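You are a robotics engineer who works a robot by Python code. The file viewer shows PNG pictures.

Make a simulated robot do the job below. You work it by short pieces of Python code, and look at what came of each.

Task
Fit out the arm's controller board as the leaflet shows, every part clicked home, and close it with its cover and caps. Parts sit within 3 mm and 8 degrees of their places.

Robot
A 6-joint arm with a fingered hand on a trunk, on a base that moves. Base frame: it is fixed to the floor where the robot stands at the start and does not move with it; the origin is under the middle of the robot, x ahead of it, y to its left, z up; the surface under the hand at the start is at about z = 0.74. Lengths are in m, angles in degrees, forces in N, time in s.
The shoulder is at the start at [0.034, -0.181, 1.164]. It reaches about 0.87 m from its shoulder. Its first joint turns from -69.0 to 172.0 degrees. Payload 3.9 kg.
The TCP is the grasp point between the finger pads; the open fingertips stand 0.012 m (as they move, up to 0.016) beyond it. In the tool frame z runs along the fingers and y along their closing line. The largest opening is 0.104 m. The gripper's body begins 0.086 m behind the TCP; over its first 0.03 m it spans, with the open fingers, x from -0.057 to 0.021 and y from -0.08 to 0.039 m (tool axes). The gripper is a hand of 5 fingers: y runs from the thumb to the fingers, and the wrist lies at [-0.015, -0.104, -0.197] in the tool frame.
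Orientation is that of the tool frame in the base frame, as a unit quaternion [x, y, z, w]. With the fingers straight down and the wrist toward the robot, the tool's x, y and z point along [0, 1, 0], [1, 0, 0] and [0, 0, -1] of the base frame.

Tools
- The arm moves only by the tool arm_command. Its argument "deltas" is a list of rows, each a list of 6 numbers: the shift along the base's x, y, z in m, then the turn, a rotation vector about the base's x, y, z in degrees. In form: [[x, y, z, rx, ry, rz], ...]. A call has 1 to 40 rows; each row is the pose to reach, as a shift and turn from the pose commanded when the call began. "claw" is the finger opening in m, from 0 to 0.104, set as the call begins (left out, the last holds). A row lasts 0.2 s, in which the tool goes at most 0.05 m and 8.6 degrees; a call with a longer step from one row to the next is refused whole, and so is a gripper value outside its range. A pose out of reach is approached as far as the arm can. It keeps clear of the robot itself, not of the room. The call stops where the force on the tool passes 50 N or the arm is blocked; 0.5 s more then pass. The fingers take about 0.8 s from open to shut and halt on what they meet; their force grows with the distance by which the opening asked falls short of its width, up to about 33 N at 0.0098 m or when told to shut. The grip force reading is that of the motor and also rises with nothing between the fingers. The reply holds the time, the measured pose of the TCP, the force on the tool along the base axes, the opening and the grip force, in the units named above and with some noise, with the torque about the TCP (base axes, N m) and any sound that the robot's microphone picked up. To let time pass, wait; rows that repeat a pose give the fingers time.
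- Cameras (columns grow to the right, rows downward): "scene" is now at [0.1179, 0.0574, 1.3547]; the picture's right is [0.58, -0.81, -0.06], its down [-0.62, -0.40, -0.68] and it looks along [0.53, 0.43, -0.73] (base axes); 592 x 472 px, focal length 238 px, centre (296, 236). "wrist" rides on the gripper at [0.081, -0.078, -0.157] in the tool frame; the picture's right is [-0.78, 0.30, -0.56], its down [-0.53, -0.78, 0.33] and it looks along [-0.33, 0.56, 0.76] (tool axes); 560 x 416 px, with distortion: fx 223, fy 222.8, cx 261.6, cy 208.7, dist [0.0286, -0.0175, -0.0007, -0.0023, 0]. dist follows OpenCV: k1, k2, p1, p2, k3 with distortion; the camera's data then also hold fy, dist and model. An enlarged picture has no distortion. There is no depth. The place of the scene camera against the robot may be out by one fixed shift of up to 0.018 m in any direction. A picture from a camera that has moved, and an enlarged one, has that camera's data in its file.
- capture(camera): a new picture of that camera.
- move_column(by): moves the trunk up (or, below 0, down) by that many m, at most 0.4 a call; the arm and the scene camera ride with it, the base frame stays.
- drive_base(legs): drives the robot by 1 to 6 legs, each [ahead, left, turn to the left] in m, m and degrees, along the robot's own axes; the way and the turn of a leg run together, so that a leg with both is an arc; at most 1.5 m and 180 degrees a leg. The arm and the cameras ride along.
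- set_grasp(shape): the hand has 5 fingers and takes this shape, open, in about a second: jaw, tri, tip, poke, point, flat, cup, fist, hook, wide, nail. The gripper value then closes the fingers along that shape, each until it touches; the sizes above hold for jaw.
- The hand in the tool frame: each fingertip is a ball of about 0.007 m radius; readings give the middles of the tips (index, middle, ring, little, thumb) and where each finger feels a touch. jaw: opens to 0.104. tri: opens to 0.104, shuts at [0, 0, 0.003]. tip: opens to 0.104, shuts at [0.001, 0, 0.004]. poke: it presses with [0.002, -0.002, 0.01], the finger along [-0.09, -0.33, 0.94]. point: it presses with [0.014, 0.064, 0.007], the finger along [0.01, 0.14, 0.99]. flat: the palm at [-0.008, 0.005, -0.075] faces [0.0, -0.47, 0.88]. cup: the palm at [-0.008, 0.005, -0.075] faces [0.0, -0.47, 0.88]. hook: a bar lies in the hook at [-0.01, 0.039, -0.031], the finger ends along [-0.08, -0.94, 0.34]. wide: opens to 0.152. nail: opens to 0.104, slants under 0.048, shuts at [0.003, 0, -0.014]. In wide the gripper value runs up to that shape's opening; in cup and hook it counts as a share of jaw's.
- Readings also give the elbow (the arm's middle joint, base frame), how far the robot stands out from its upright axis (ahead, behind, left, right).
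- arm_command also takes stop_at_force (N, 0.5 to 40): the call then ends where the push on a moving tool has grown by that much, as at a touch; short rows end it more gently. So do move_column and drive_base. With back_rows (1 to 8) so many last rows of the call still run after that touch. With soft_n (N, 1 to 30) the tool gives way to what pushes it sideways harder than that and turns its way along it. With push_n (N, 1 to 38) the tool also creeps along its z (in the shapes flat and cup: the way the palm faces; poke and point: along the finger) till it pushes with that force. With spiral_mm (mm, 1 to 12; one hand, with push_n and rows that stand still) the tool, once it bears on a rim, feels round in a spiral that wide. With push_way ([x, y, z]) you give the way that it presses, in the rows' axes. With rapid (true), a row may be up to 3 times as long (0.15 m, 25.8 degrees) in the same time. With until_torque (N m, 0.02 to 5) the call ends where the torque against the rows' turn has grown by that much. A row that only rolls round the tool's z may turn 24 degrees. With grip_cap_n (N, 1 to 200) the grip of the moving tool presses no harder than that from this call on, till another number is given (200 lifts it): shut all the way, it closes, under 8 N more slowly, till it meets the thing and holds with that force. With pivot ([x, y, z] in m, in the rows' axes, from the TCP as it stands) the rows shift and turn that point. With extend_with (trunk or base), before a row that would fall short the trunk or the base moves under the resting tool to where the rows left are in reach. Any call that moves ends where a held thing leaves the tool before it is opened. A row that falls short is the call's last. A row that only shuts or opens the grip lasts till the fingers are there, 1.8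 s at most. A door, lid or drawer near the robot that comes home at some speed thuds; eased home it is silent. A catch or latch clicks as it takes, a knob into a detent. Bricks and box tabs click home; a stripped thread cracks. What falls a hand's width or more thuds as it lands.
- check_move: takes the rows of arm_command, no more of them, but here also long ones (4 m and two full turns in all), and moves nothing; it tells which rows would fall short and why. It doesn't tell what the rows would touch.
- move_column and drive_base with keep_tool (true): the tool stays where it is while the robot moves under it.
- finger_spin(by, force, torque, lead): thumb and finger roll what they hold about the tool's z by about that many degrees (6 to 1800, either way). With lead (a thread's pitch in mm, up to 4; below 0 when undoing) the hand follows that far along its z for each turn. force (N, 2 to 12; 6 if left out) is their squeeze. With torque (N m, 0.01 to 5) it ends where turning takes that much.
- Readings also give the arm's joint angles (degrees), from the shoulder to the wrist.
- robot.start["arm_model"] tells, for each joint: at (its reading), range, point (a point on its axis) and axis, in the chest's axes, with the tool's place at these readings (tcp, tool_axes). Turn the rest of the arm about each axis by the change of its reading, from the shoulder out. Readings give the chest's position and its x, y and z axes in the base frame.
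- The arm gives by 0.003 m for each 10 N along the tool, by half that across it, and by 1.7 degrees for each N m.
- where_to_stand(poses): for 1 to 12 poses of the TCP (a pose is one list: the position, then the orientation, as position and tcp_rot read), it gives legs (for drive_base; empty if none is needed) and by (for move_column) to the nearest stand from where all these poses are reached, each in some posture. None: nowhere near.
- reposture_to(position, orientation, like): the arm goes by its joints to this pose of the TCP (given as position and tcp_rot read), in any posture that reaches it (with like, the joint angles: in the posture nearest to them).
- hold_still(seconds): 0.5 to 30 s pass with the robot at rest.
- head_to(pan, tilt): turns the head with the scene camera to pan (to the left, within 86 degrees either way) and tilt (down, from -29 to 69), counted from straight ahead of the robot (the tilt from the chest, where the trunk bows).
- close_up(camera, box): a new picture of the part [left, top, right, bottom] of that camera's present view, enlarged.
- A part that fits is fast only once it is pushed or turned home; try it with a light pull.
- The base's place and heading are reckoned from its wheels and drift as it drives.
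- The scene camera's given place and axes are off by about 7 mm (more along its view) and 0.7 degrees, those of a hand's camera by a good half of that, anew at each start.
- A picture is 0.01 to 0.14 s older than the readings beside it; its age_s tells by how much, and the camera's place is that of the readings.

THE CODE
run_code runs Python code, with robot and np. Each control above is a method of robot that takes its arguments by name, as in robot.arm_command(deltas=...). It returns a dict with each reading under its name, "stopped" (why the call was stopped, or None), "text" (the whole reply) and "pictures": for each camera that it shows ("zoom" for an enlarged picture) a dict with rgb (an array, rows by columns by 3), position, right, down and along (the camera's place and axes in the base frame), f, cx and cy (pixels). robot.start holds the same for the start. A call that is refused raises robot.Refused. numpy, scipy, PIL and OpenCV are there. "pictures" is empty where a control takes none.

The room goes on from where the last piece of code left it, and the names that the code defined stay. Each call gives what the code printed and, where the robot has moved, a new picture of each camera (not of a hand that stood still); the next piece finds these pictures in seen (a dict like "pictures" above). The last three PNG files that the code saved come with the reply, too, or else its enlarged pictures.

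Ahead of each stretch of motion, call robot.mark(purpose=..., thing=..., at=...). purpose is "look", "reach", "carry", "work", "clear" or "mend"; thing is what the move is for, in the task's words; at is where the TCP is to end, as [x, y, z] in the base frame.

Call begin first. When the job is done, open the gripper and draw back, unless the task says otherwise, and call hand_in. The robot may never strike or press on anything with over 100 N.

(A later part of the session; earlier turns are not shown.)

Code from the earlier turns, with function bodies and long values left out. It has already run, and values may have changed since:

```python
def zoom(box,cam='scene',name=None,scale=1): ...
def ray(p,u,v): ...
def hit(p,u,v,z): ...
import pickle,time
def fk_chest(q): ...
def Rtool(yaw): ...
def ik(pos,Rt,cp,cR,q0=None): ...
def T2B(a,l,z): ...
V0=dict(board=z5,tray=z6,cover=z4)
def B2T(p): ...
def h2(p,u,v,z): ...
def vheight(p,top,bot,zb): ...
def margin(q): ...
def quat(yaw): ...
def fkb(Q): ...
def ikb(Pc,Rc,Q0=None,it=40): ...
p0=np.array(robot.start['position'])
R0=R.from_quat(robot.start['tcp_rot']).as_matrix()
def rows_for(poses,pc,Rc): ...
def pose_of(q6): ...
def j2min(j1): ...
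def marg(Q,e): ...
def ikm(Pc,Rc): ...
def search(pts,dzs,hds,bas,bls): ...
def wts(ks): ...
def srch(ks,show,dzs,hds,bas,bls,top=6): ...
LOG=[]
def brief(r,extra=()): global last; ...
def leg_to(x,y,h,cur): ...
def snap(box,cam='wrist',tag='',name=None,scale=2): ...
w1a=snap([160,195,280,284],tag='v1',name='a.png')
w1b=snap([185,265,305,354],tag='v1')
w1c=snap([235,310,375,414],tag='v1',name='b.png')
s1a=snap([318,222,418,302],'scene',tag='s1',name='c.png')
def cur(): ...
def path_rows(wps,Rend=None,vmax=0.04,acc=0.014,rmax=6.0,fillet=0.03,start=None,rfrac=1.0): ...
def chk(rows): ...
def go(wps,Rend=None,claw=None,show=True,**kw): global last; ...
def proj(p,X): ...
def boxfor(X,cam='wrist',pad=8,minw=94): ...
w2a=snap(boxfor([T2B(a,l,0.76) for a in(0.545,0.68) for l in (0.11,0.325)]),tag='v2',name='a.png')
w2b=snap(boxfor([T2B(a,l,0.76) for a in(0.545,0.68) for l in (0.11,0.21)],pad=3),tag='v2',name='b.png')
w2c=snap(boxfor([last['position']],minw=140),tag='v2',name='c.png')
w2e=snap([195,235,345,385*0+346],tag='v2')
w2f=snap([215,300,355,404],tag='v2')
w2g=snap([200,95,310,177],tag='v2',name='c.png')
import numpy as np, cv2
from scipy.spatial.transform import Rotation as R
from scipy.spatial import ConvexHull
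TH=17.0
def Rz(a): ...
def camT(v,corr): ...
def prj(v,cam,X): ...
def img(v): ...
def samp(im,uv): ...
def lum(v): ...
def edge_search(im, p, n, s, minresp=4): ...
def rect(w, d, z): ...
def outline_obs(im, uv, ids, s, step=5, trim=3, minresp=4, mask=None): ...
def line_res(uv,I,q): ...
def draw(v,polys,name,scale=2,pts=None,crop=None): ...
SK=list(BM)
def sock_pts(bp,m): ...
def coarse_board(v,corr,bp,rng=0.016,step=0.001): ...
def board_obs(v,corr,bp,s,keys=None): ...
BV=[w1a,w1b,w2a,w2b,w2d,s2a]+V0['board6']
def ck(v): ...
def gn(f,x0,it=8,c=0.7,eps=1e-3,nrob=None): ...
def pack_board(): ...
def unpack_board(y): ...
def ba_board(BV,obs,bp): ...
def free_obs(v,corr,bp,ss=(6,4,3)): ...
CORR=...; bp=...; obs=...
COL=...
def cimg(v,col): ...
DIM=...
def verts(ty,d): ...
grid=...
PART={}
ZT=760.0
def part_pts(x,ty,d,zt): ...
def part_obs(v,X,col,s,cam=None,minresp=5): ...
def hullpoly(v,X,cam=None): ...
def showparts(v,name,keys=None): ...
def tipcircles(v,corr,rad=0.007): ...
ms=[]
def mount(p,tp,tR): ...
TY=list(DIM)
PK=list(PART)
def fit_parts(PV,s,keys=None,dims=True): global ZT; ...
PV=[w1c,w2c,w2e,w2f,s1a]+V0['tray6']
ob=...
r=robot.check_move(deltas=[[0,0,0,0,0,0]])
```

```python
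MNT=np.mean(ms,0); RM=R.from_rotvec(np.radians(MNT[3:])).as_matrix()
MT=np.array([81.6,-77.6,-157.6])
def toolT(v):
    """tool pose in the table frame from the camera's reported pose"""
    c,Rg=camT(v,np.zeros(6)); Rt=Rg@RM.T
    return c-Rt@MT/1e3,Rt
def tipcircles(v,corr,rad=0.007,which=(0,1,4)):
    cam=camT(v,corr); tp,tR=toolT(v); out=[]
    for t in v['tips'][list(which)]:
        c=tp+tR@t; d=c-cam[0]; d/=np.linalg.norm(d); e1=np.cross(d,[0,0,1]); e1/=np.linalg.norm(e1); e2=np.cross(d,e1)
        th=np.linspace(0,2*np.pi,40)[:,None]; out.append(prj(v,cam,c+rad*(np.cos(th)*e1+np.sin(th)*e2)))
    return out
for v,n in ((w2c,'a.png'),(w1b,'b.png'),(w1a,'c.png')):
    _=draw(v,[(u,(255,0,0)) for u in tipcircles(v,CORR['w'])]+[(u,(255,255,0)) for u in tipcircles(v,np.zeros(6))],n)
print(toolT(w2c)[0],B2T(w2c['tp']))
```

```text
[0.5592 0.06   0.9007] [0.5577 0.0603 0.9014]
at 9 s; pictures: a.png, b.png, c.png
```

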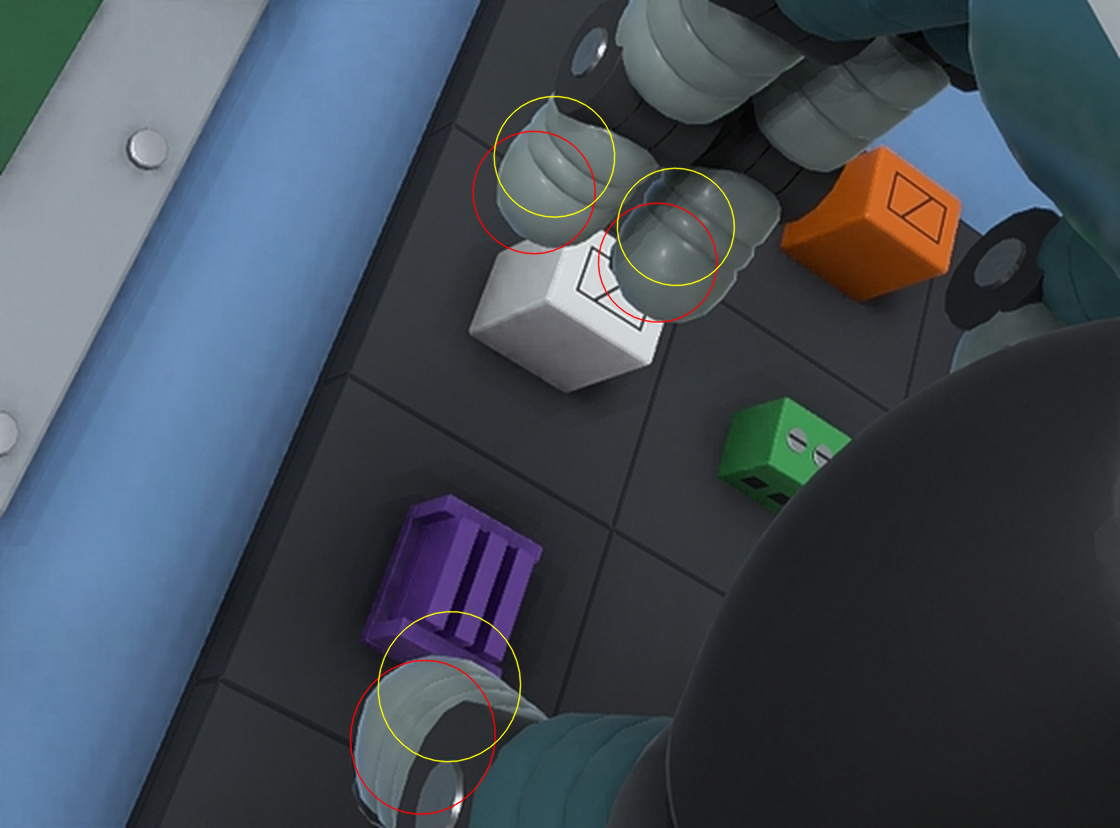

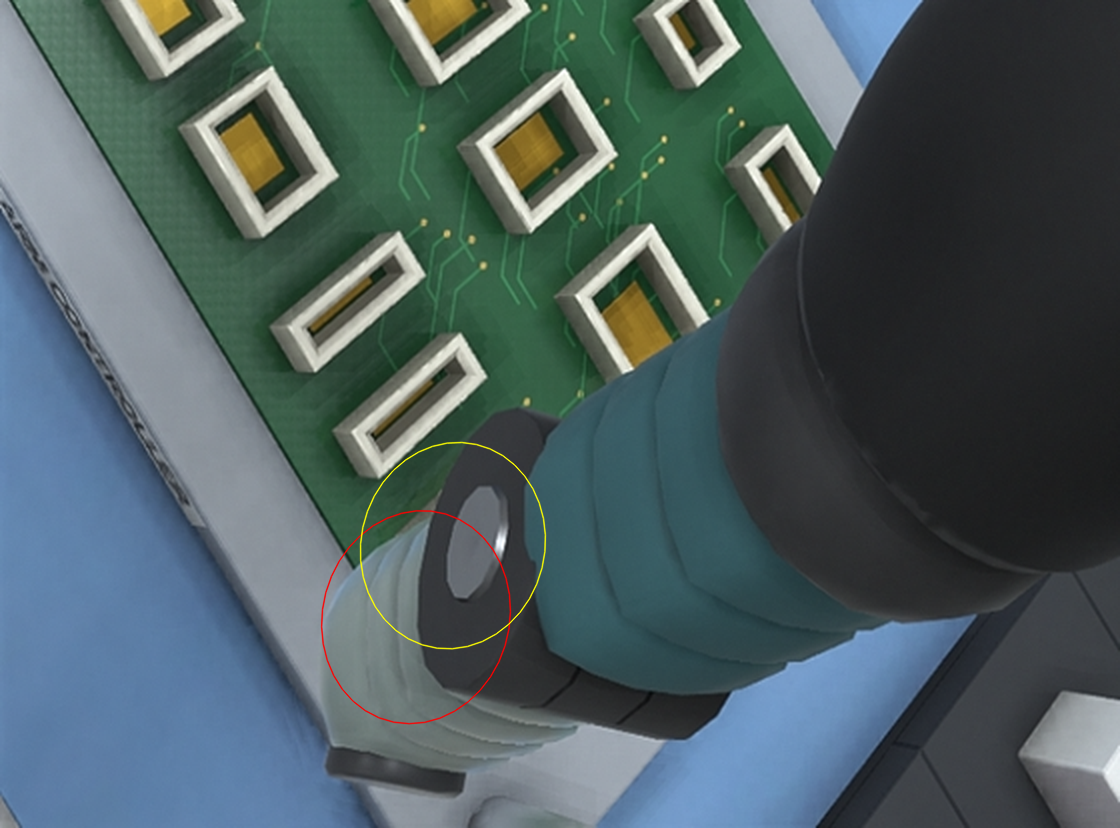

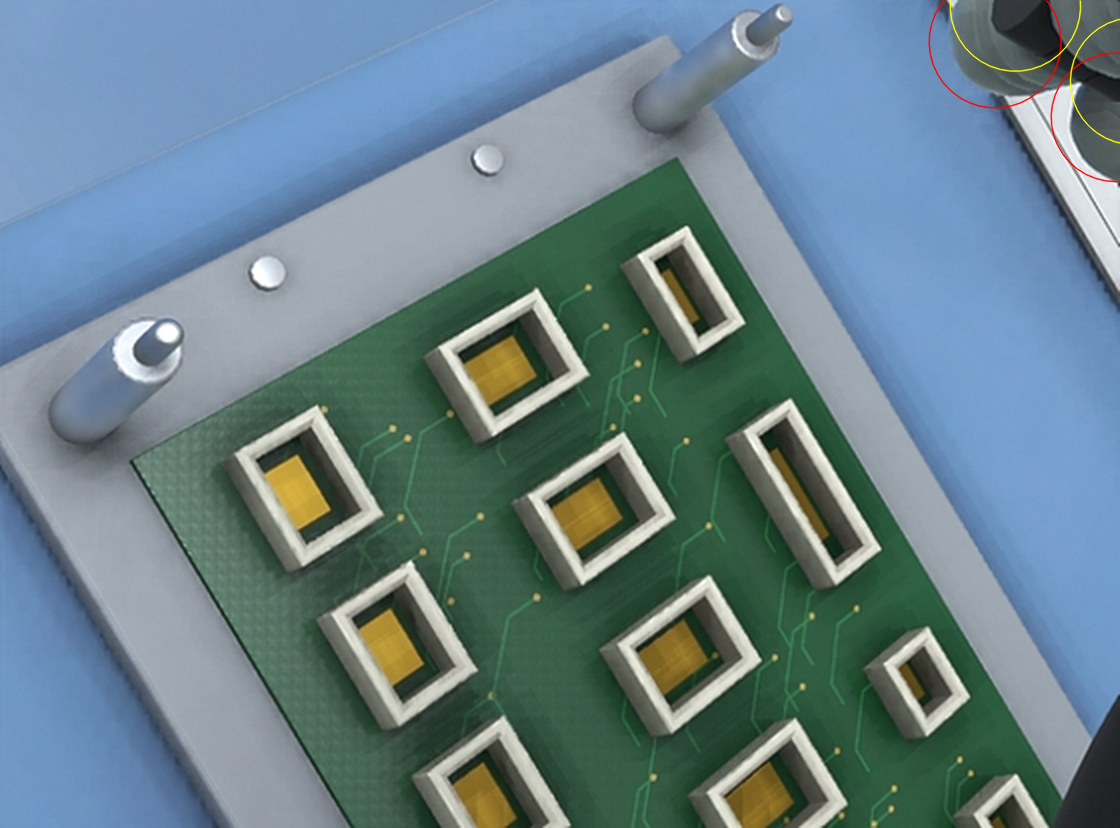

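```python
WPRI=np.array([0.5,-3.9,0.0]); WSD=np.array([0.3,0.3,3.0])
def ba_board(BV,obs,bp):
    y0=pack_board(); x0=np.r_[bp*[1e3,1e3,1e3,1],CORR['w'],CORR['s0'],CORR['s1'],y0]
    def un(x): return x[:4]/[1e3,1e3,1e3,1],dict(w=x[4:10],s0=x[10:16],s1=x[16:22]),unpack_board(x[22:])
    def f(x):
        b,C,M=un(x); r=[]; X=np.concatenate([sock_pts(b,M[k]) for k in SK])
        for v,(I,q) in zip(BV,oo):
            r.append(line_res(prj(v,camT(v,C[ck(v)]),X),I,q))
        y=x[22:]
        r.append(np.r_[np.r_[C['w'][:3]/0.4,(C['w'][3:]-WPRI)/WSD,C['s0'][:3]/1,C['s0'][3:]/15,C['s1'][:3]/1,C['s1'][3:]/15]*1,10*(y-y0)[:16].mean(),10*(y-y0)[16:20].mean()])
        return np.concatenate(r)
    oo=[(np.concatenate([I+4*SK.index(k) for k,I,q in o]),np.concatenate([q for k,I,q in o])) for o in obs]
    x,r,sd=gn(f,x0,nrob=20)
    return (*un(x),r,sd)
bp_old=bp.copy()
bp,CORR,BM,rr,sd=ba_board(BV,obs,bp); print(bp,CORR,np.median(np.abs(rr)),sd[:10].round(2)); print(BM['mc'],BM['d1'],BM['d4'])
for k in PK: PART[k]['x'][:2]+=(bp-bp_old)[:2]*1e3
ZT+=(bp-bp_old)[2]*1e3
for s in (3,2.5): e,ob=fit_parts(PV,s)
print(e,ZT,PART['mc']['x'])
def here():
    """hand pose (table frame) from the wrist camera's reported pose"""
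    return toolT(robot.capture(camera='wrist')['pictures']['wrist'])
def cur():
    p,Rt=here(); return Rz(TH)@p,Rz(TH)@Rt
TB=lambda p:Rz(TH)@np.array(p,float)
x=PART['mc']['x']
RT=Rtool(TH+0.2)
r=go([TB([x[0]/1e3,x[1]/1e3+0.02,0.83]),TB([x[0]/1e3,x[1]/1e3,0.803])],RT)
print(here()[0])
```

```text
[0.6063 0.2183 0.7619 0.2606] {'w': array([-0.0478, -0.0039, -0.1954,  0.5238, -3.9921,  5.2235]), 's0': array([-0.3636,  0.1886, -0.2207, -4.7079, -3.6722, 11.7837]), 's1': array([-0.4617, -0.2672, -0.5409, -8.3107, -4.3924, 12.402 ])} 0.13813340098519067 [1.77 1.19 2.45 0.18 0.12 0.12 0.13 0.3  0.3  2.2 ]
[ 0.0062 -0.0783  0.0511  0.0252] [0.0062 0.0905 0.023  0.0282] [ 0.0062 -0.0241  0.023   0.0282]
0.20065595105058565 754.6202507871661 [ 590.0184 -134.9589    0.3039]
t 10.9 T [ 0.5916 -0.1333  0.8048] rot [0.2 0.1 0.2] F [0.6, -0.2, -0.5] gap 0.0452 gf 0.1 q [-0.8, 62.8, 0.0, 96.2, 37.6, -58.1, 44.0] stop None
    joints allow a turn about the tool's z of : [130.0, -90.0]
[ 0.5905 -0.1346  0.8047]
at 11 s; pictures: scene, wrist
```

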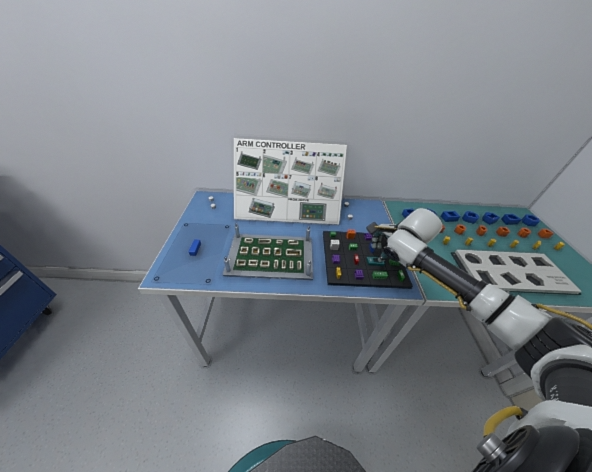

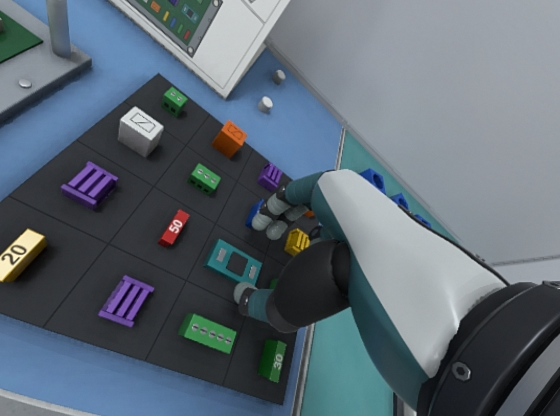

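```python
def ppts(k): p=PART[k]; return part_pts(p['x'],p['ty'],DIM[p['ty']],ZT)
def snapT(XT,tag,name=None,pad=8,minw=94,cam='wrist'): return snap(boxfor(np.asarray(XT)@Rz(TH).T,cam=cam,pad=pad,minw=minw),cam=cam,tag=tag,name=name)
w3=[snapT(np.concatenate([ppts(k) for k in ks]),'v3') for ks in (['mc'],['p3','fr'],['t5','fg'],['p1','rw'],['t2','ro1','t3'],['p4','yd','fb'],['fy'])]
w3t=snap([215,180,335,269],tag='v3')
s3=snap([218,212,318,292],'scene',tag='s1')
PV=[w1c,w2c,w2e,w2f,s1a]+V0['tray6']+w3
for s in (6,5,4,3,2.5): e,ob=fit_parts(PV,s); print(e,ZT)
for k in PK: print(k,PART[k]['x'].round(2),[len(o[3]) for o in ob[k]])
for t in TY: print(t,np.round(DIM[t],2))
_=showparts(w3[0],'a.png');_=showparts(w3[1],'b.png');_=showparts(w3[4],'c.png')
ms.append(mount(w3[0],w3[0]['tp'],w3[0]['tR'])); print(ms[-1])
```

```text
0.33296001491695865 755.0628412713037
0.31484546505896915 755.1093552643647
0.33001140877123447 755.1276134359703
0.29131849061946324 755.054466169356
0.30451788493712684 755.0528764761798
t2 [709.57  -1.21   0.11] [20, 18, 22, 16, 35]
ro1 [710.   -67.59   0.21] [35, 35, 27, 36, 18, 62, 11]
p4 [ 710.41 -133.69    0.64] [29, 20, 28, 28, 44, 50]
ro2 [ 710.72 -200.56    0.11] [40, 30, 37, 42, 8]
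rw [649.42  -2.13   0.41] [28, 20, 14, 21, 26, 27, 13, 13]
t3 [649.19 -67.63   0.35] [25, 20, 20, 24, 30, 30, 20, 52, 28]
fb [ 649.68 -134.33   -0.01] [31, 22, 26, 26, 10, 28]
yd [ 650.25 -200.41    0.24] [25, 36, 36, 41]
p1 [589.21  -1.96   0.28] [35, 40, 37, 28, 32, 32, 17]
fr [589.26 -68.35  -0.33] [33, 23, 27, 27, 41]
mc [ 589.33 -134.38    0.41] [43, 46, 46, 46, 31, 26]
t4 [ 589.81 -200.89    0.41] [24, 30, 32, 31, 43, 16]
fy [528.86  -2.3    0.51] [36, 36, 36, 23, 27, 27, 21]
p3 [529.28 -67.88   0.14] [30, 38, 29, 32, 32, 15]
t5 [ 529.64 -135.01    0.37] [16, 42, 38, 43, 43, 26]
fg [ 529.5  -201.05   -0.07] [31, 26, 12, 33, 44]
mc [51.66 25.83 12.18]
t2 [19.01 15.22 17.98]
t3 [25.44 15.2  18.21]
t4 [32.44 15.19 17.98]
t5 [40.67 15.88 16.99]
rel [25.72 18.86 29.47]
fuse [ 7.15 27.04 22.24  9.67 27.81 20.96]
drv [21.11 26.97 14.47 15.6  17.87 19.12]
[  80.548   -78.7686 -157.3549  -38.7521   38.3561  143.5666]
at 11 s; pictures: a.png, b.png, c.png
```

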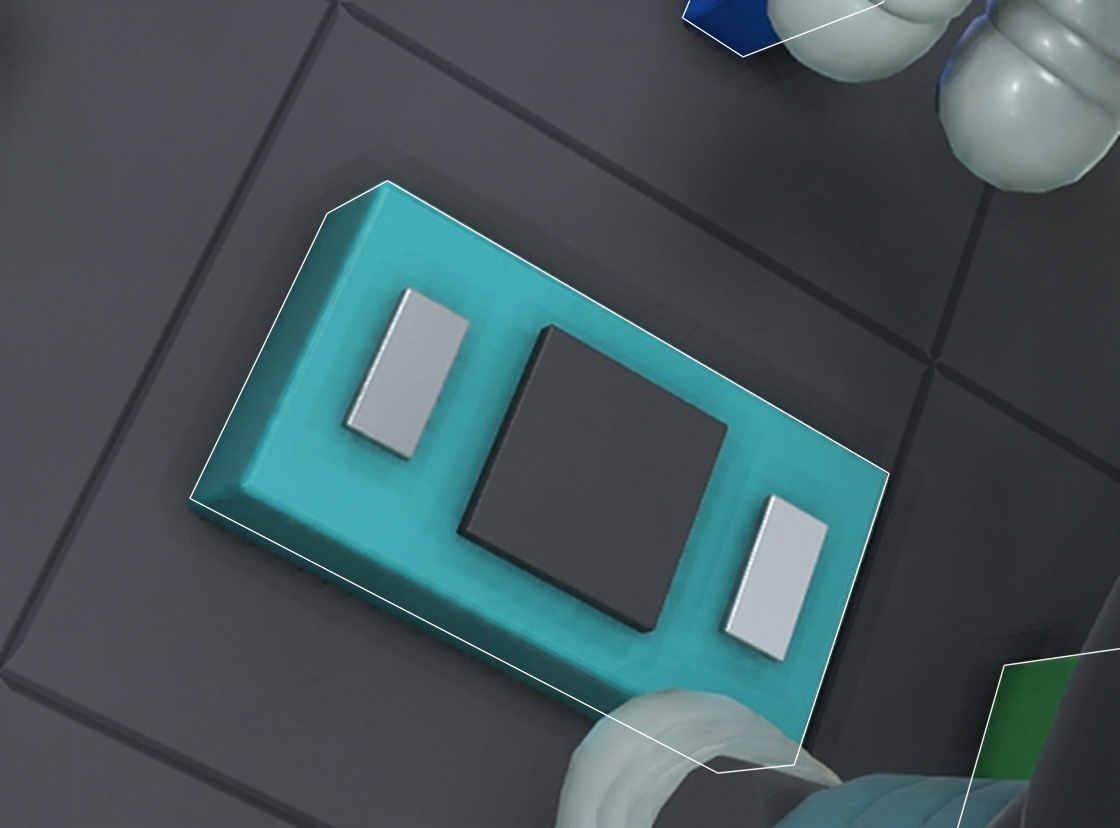

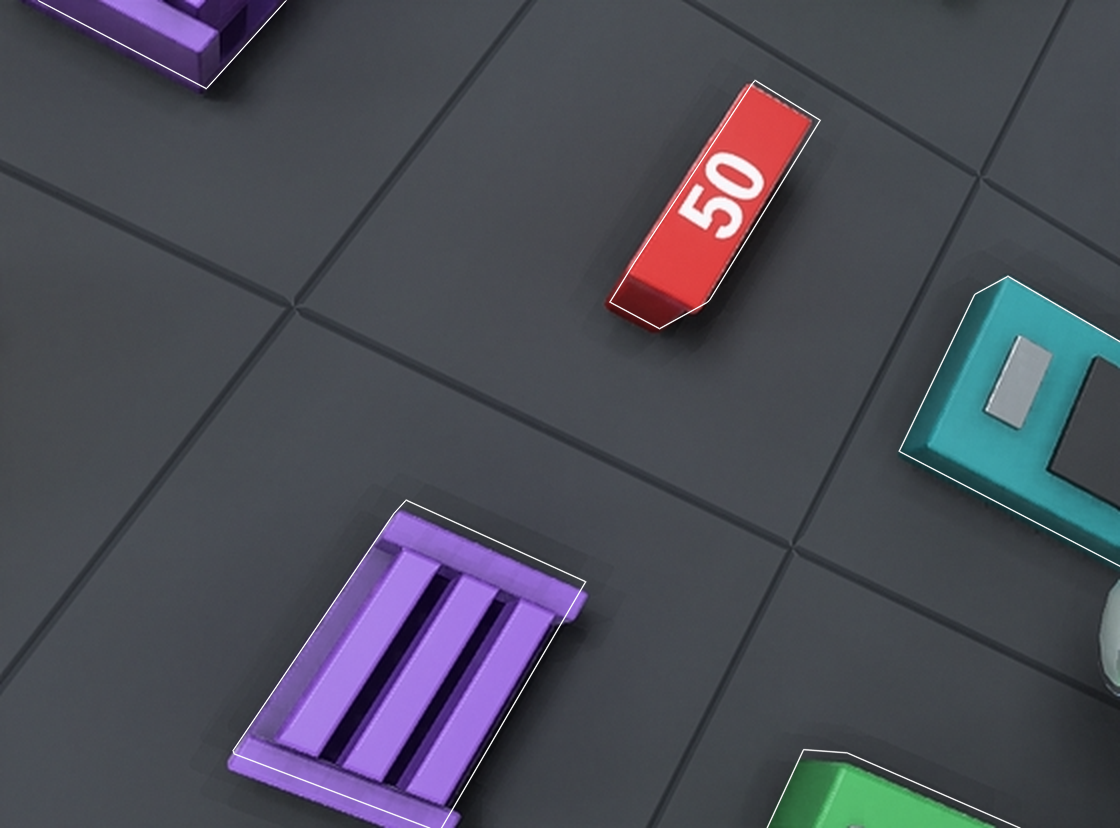

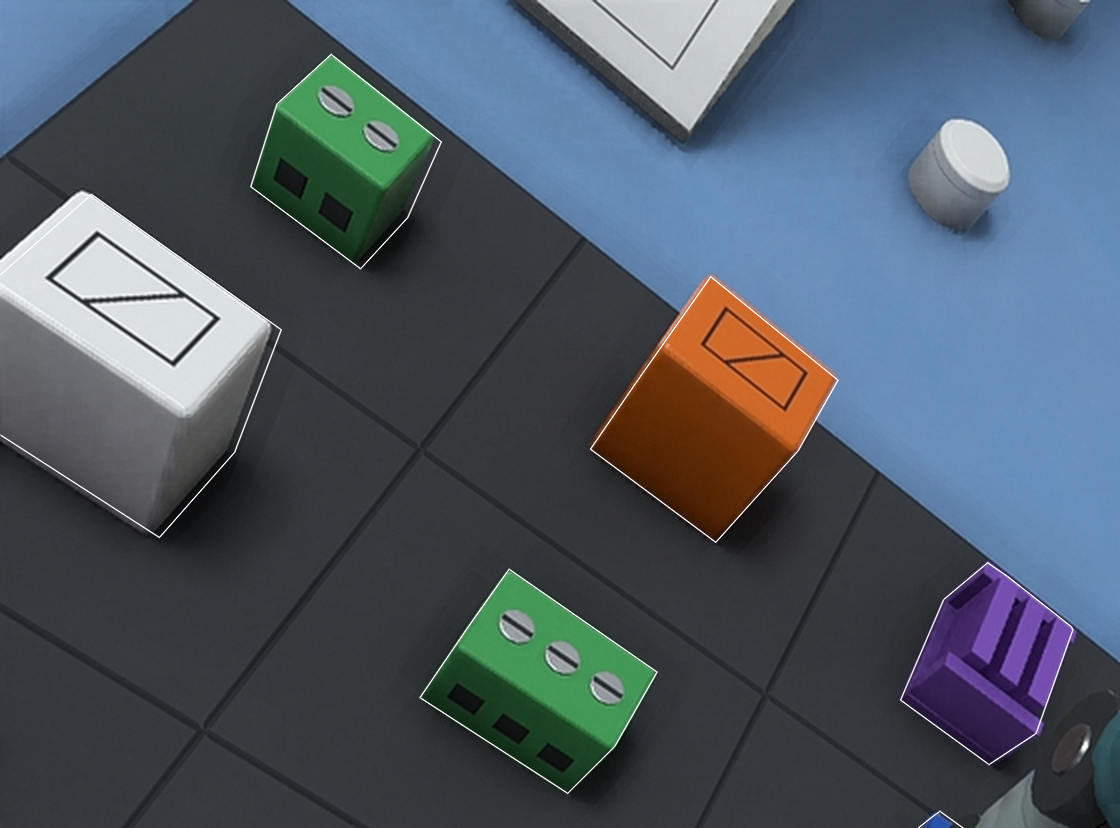

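```python
def ck(v): return v['tag']
W0=CORR['w'].copy()
for g in ('v1','v2','v3'): CORR[g]=W0.copy()
GR=['s0','s1','v1','v2','v3']
CELL={n:(i,j) for i,row in enumerate(grid) for j,(n,_,_) in enumerate(row)}
tray=np.array([619.6,-101.3,0.25])
def cellxy(k,tr):
    i,j=CELL[k]; return (Rz(tr[2])@np.array([(1.5-i)*60,(1.5-j)*66,0]))[:2]+tr[:2]
def joint(s,it=3):
    global bp,BM,ZT,tray,W0
    bo=[board_obs(v,CORR[ck(v)],bp,min(s,3)) for v in BV]
    bo=[(np.concatenate([I+4*SK.index(k) for k,I,q in o]),np.concatenate([q for k,I,q in o])) for o in bo]
    off=np.r_[0,np.cumsum([len(ppts(k)) for k in PK])]
    po=[]
    for v in PV:
        o=[(off[i],)+part_obs(v,ppts(k),PART[k]['col'],s*(2 if v['tag']=='v3' else 1)) for i,k in enumerate(PK)]
        o=[a for a in o if len(a[2])>=8]
        po.append((np.concatenate([I+a for a,I,q in o]),np.concatenate([q for a,I,q in o])))
    y0=pack_board(); d0=np.concatenate([DIM[t] for t in TY]); do=np.r_[0,np.cumsum([len(DIM[t]) for t in TY])]
    blocks=[bp*[1e3,1e3,1e3,1],y0,[ZT],tray,np.concatenate([PART[k]['x'] for k in PK]),d0,W0,np.concatenate([CORR[g] for g in GR])]
    cut=np.cumsum([len(b) for b in blocks])[:-1]; x0=np.concatenate(blocks)
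    def f(x):
        b,y,zt,tr,px,d,w0,cc=np.split(x,cut); px=px.reshape(-1,3); C=dict(zip(GR,cc.reshape(-1,6))); M=unpack_board(y)
        XB=np.concatenate([sock_pts(b/[1e3,1e3,1e3,1],M[k]) for k in SK])
        XP=np.concatenate([part_pts(px[i],PART[k]['ty'],d[do[TY.index(PART[k]['ty'])]:do[TY.index(PART[k]['ty'])+1]],zt[0]) for i,k in enumerate(PK)])
        cams={}; r=[]
        for vs,oo,X in ((BV,bo,XB),(PV,po,XP)):
            for v,(I,q) in zip(vs,oo):
                g=v['tag']
                if g not in cams: cams[g]=camT(v,C[g])
                r.append(line_res(prj(v,cams[g],X),I,q))
        pr=[w0[:3]/0.4,(w0[3:]-WPRI)/WSD,[10*(y-y0)[:16].mean(),10*(y-y0)[16:20].mean(),10*(y[4]-y[7]-114)],(d-d0)*0.5]
        for g in GR: pr.append(C[g]/[1,1,1,15,15,15] if g[0]=='s' else (C[g]-w0)/[.1,.1,.1,.6,.6,.6])
        for i,k in enumerate(PK): pr.append(np.r_[(px[i,:2]-cellxy(k,tr))/0.25,(px[i,2]-tr[2])/0.3])
        pr=np.concatenate(pr); f.n=len(pr)
        return np.concatenate(r+[pr])
    f(x0); x,r,sd=gn(f,x0,it=it,nrob=f.n)
    b,y,zt,tray,px,d,W0,cc=np.split(x,cut); bp=b/[1e3,1e3,1e3,1]; BM=unpack_board(y); ZT=zt[0]
    for i,k in enumerate(PK): PART[k]['x']=px[3*i:3*i+3]
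    for t,n in enumerate(TY): DIM[n]=d[do[t]:do[t+1]]
    for g,c in zip(GR,cc.reshape(-1,6)): CORR[g]=c
    CORR['w']=W0
    print(s,np.median(np.abs(r)).round(3),bp,round(ZT,2),tray)
DIM['fuse']=np.array([8,27,18,9,28,21.])
t0=time.time()
for s in (6,5,4,3,2.5): joint(s)
print(time.time()-t0)
for g in CORR: print(g,CORR[g].round(2))
for k in PK: print(k,PART[k]['x'].round(2),(PART[k]['x'][:2]-cellxy(k,tray)).round(2))
for t in TY: print(t,np.round(DIM[t],2))
for k in SK: print(k,(BM[k]*1e3).round(2))
_=showparts(w3[0],'a.png');_=showparts(w3[1],'b.png');_=showparts(w3[2],'c.png')
```

```text
6 0.141 [0.6018 0.2189 0.7661 0.2832] 759.2 [615.3975 -99.9443   0.2725]
5 0.139 [0.6017 0.219  0.7661 0.2856] 759.13 [615.3418 -99.874    0.2853]
4 0.14 [0.6018 0.219  0.766  0.2899] 759.05 [615.3586 -99.9077   0.2893]
3 0.137 [0.6017 0.219  0.766  0.2909] 759.06 [615.3458 -99.9269   0.2881]
2.5 0.136 [0.6017 0.219  0.766  0.2876] 759.08 [615.3098 -99.9488   0.2877]
25.567063331604004
w [-0.23 -0.1  -0.23  0.53 -3.89  1.18]
s0 [-0.49  0.17 -0.21 -6.78 -4.94  8.93]
s1 [ -0.37  -0.16  -0.6  -11.01  -2.66  11.14]
v1 [-0.12 -0.14 -0.15  0.43 -4.    1.42]
v2 [-0.31 -0.07 -0.36  0.76 -4.01  0.27]
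v3 [-0.26 -0.08 -0.22  0.51 -3.63  1.91]
t2 [704.8   -0.49   0.37] [-0.01  0.01]
ro1 [705.17 -66.47   0.39] [0.03 0.02]
p4 [ 705.5  -132.44    0.26] [0.02 0.05]
ro2 [ 705.76 -198.45    0.27] [-0.04  0.05]
rw [645.    -0.86   0.33] [ 0.18 -0.06]
t3 [645.07 -66.78   0.3 ] [-0.08  0.02]
fb [ 645.41 -132.83    0.08] [-0.07 -0.03]
yd [ 645.84 -198.68    0.23] [0.04 0.11]
p1 [584.92  -1.09   0.33] [0.11 0.01]
fr [585.   -67.16   0.24] [-0.15 -0.06]
mc [ 585.45 -133.05    0.32] [-0.03  0.05]
t4 [ 585.76 -199.01    0.29] [-0.04  0.09]
fy [524.85  -1.59   0.36] [ 0.04 -0.18]
p3 [525.19 -67.37   0.37] [0.05 0.03]
t5 [ 525.48 -133.42    0.33] [ 0.   -0.02]
fg [ 525.76 -199.49    0.28] [-0.05 -0.09]
mc [51.51 26.54 11.44]
t2 [17.57 15.45 17.43]
t3 [25.21 15.47 17.52]
t4 [32.53 15.6  17.35]
t5 [40.13 15.83 17.24]
rel [25.58 19.07 29.16]
fuse [ 7.66 27.02 22.76  9.17 28.73 21.  ]
drv [21.78 27.   14.19 17.48 20.74 17.32]
t3 [55.15 83.11 27.47 16.13]
t5 [55.15 27.11 42.5  16.13]
t2 [ 55.15 -25.94  19.95  16.13]
t4 [ 55.15 -74.94  34.98  16.13]
d1 [ 6.13 90.08 22.92 28.04]
d2 [ 6.13 52.08 22.92 28.04]
d3 [ 6.13 14.06 22.92 28.04]
d4 [  6.13 -23.95  22.92  28.04]
mc [  6.13 -77.97  50.98  25.07]
r1 [-47.94  90.01  26.89  20.  ]
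r2 [-47.94  52.05  26.89  20.  ]
r3 [-47.94  14.04  26.89  20.  ]
f1 [-47.95 -21.98  10.91  30.01]
f2 [-47.95 -46.98  10.91  30.01]
f3 [-47.95 -71.97  10.91  30.01]
f4 [-47.95 -96.96  10.91  30.01]
at 11 s; pictures: a.png, b.png, c.png
```

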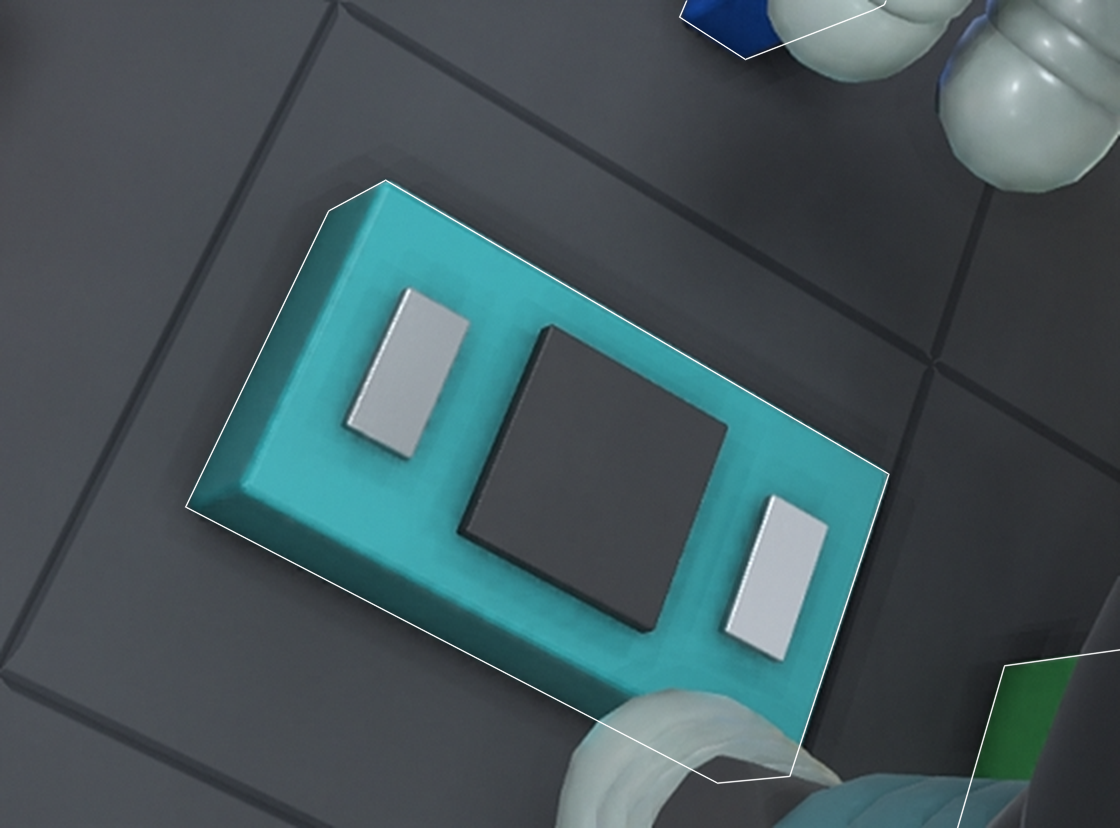

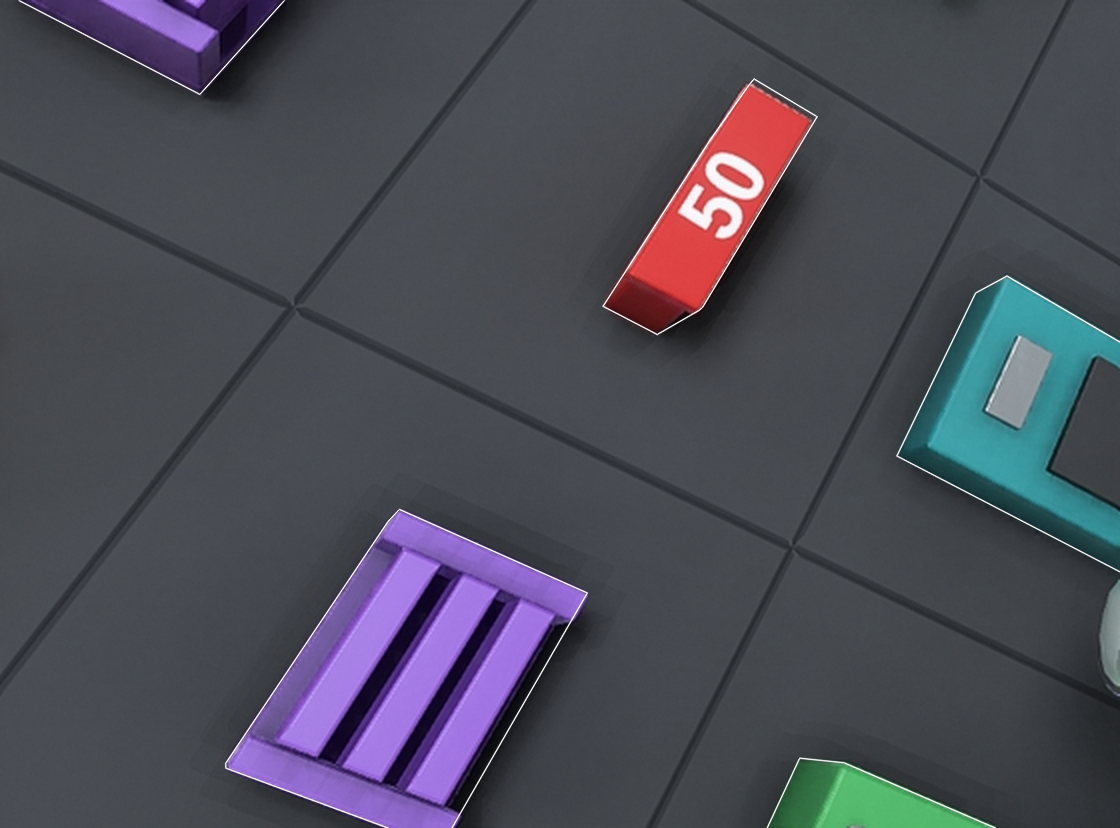

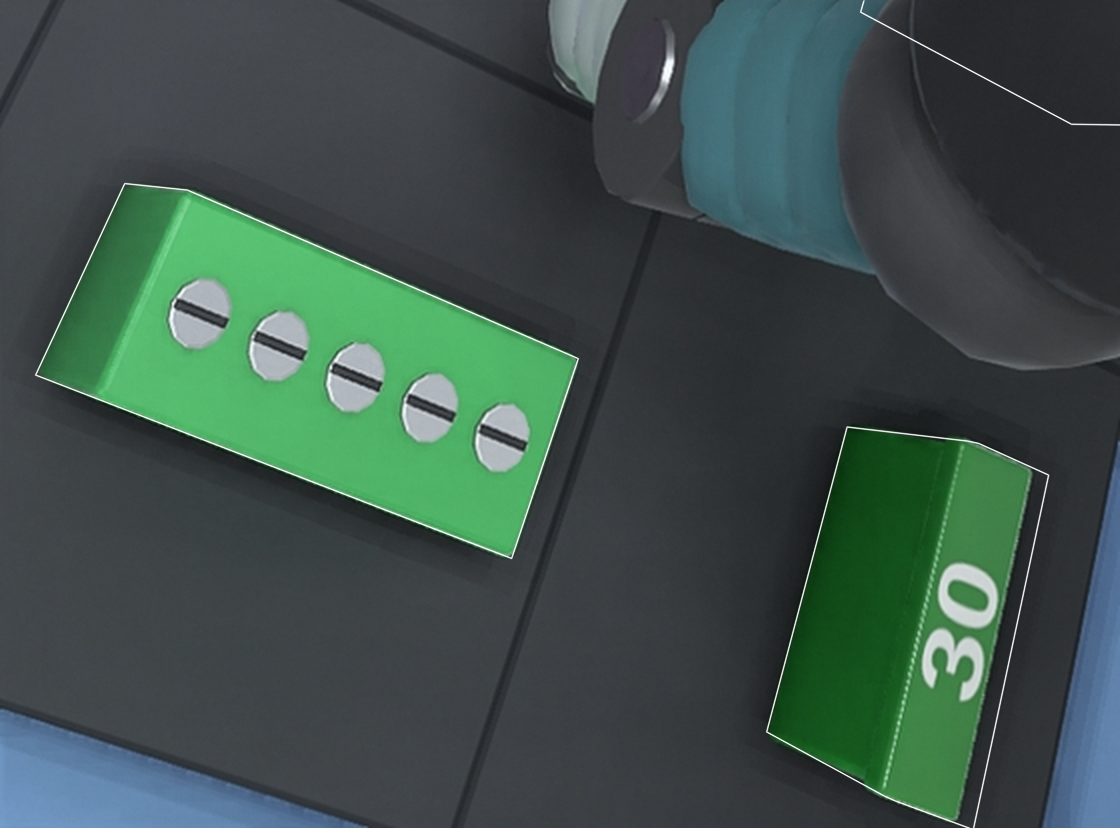

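```python
def handpose(v,corr):
    c,Rc=camT(v,corr); Rg=Rc@R.from_rotvec(np.radians(W0[:3])).as_matrix().T; c=c-Rg@W0[3:]*1e-3
    Rt=Rg@RM.T; return c-Rt@MT/1e3,Rt
def rot_of(Rt): return np.degrees(R.from_matrix(Rt@Rtool(0).T).as_rotvec())
hp,hR=handpose(w3[0],CORR['v3']); print(hp,rot_of(hR),here()[0],rot_of(here()[1]))
def tool_ray_x(v,u,w,x):
    cam=camT(v,W0); tp,tR=toolT(v); u=(u+.5)/2-.5; w=(w+.5)/2-.5
    d=tR.T@cam[1]@np.array([(u-v['cx'])/v['f'],(w-v['cy'])/v['f'],1]); o=tR.T@(cam[0]-tp)
    return ((o+d*(x-o[0])/d[0])*1e3).round(1)
print('index tip',tool_ray_x(w2c,557,188,0.0092),'dip pin',tool_ray_x(w2c,590,52,0.0165))
print('middle tip',tool_ray_x(w2c,671,263,-0.0089))
print('thumb pin',tool_ray_x(w2c,440,795,0.009))
_=draw(w3t,[(u,(255,0,0)) for u in tipcircles(w3t,W0)],'a.png')
DIM['fuse']=np.array([7.7,27,18,9,28.5,21.])
def refit_dims(ty,s):
    ks=[k for k in PK if PART[k]['ty']==ty]; d0=np.array(DIM[ty])
    o=[(k,v,camT(v,CORR[ck(v)]))+part_obs(v,ppts(k),PART[k]['col'],s*(2 if v['tag']=='v3' else 1)) for k in ks for v in PV]; o=[a for a in o if len(a[4])>=8]
    f=lambda d:np.concatenate([line_res(prj(v,cam,part_pts(PART[k]['x'],ty,d,ZT)),I,q) for k,v,cam,I,q in o]+[(d-d0)*1.0])
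    DIM[ty],r,_=gn(f,d0,nrob=len(d0)); return np.median(np.abs(r))
for k in PK: PART[k]['x']=np.r_[cellxy(k,tray),tray[2]]
for ty in TY: print(ty,refit_dims(ty,3).round(2),refit_dims(ty,2).round(2),DIM[ty].round(2))
_=showparts(w3[2],'b.png')
```

```text
[ 0.5906 -0.1351  0.8041] [0.0492 0.1547 0.2619] [ 0.5905 -0.1346  0.8047] [0.0598 0.1404 0.3003]
index tip [ 9.2 27.6  2.5] dip pin [16.5 37.7 -8.9]
middle tip [-8.9 28.6  4.1]
thumb pin [  9.  -41.9 -18. ]
mc 0.18 0.18 [51.59 26.61 11.31]
t2 0.1 0.1 [17.58 15.46 17.42]
t3 0.13 0.13 [25.22 15.58 17.36]
t4 0.15 0.14 [32.66 15.59 17.31]
t5 0.18 0.18 [40.1  15.81 17.31]
rel 0.21 0.21 [25.49 19.08 29.24]
fuse 0.3 0.29 [ 7.51 27.09 22.06  9.27 28.88 20.34]
drv 0.2 0.2 [21.84 26.91 14.38 17.48 20.91 17.28]
at 11 s; pictures: a.png, b.png
```

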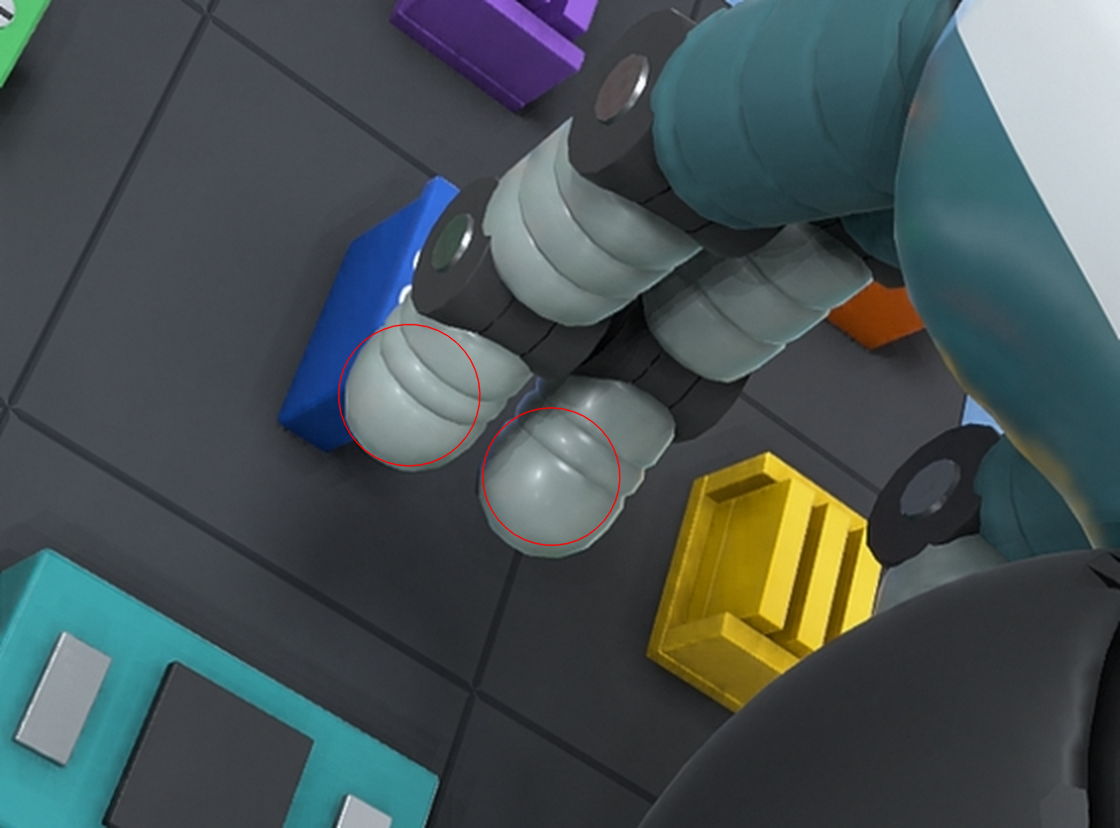

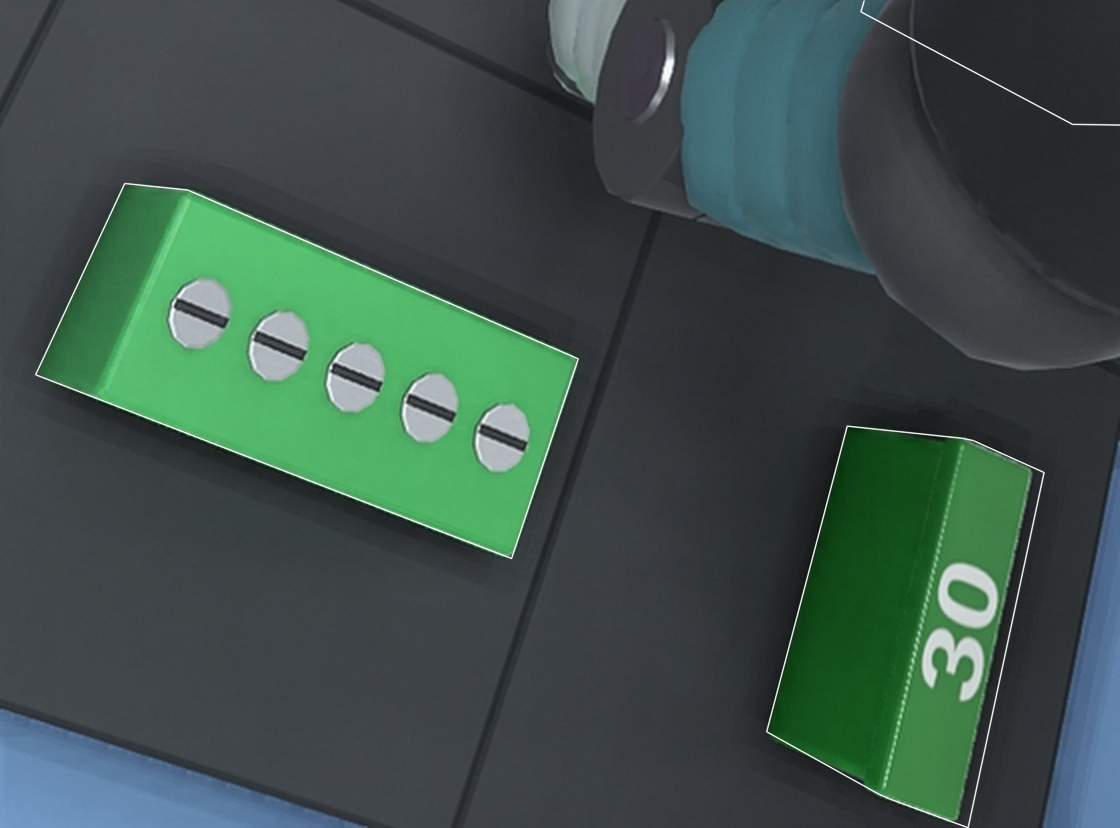

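```python
DIM['fuse']=np.array([7.7,27,17.5,8.6,28.4,21.3])
def rowsT(offs,rv=None):
    out=[]
    for i,o in enumerate(offs):
        rr=np.zeros(3) if rv is None else Rz(TH)@np.array(rv)*min(1,(i+1)/max(1,min(3,len(offs))))
        out.append([float(x) for x in np.r_[Rz(TH)@np.array(o,float),rr]])
    return out
hp,hR=handpose(w3[0],CORR['v3']); h0=here()[0]; OFF=hp-h0
tg=np.r_[PART['mc']['x'][:2]/1e3+[0.00065,0],0.768]; d=tg-hp; print(d)
zs=[-0.005,-0.010,-0.015,-0.020,-0.025,-0.028]; zs+=list(np.arange(-0.0295,d[2]-1e-6,-0.001))
offs=[[d[0]*min(1,(i+1)/4),d[1]*min(1,(i+1)/4),z] for i,z in enumerate(zs)]
r=robot.arm_command(deltas=rowsT(offs),claw=0.037,stop_at_force=2.5); print(r['text']); brief(r)
print(here()[0]+OFF)
v=snapT(ppts('mc'),'v4',name='a.png',minw=120)
```

```text
[-0.0045  0.002  -0.0361]
t: 13.8
position: [0.5965, 0.0439, 0.7688]
tcp_rot: [0.593, 0.805, 0.0, -0.002]
force: [0.3, 0.0, 0.1]
wrist_torque: [0.01, 0.0, 0.02]
finger_gap: 0.0359
gripper_force: 0.1
shape: tri
fingertips: [[0.0096, 0.0254, 0.0041], [-0.0085, 0.0249, 0.0038], [-0.0246, -0.0068, -0.055], [-0.0376, -0.008, -0.0628], [0.0006, -0.0261, 0.003]]
joint angles: [-0.2, 56.8, 0.0, 93.4, 33.0, -56.7, 41.2]
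elbow: [0.2447, -0.1838, 0.9819]
joints allow a turn about the tool's z of: [120.0, -90.0]
trunk travel left (down, up): [-0.271, 0.186]
robot x, y, heading: [-0.1243, 0.0909, 48.0]
stands out: [0.505, 0.294, 0.292, 0.634]
chest position: [-0.1255, 0.0856, 1.1667]
chest axes: [[0.6685, 0.738, -0.0923], [-0.7409, 0.6716, 0.0041], [0.065, 0.0656, 0.9957]]
head pan, tilt: [-30.1, 38.0]
t 13.8 T [ 0.5833 -0.1324  0.7688] rot [0.2 0.1 0.2] F [0.3, 0.0, 0.1] gap 0.0359 gf 0.1 q [-0.2, 56.8, 0.0, 93.4, 33.0, -56.7, 41.2] stop None
    joints allow a turn about the tool's z of : [120.0, -90.0]
[ 0.5831 -0.1326  0.7672]
at 14 s; pictures: scene, wrist, a.png
```

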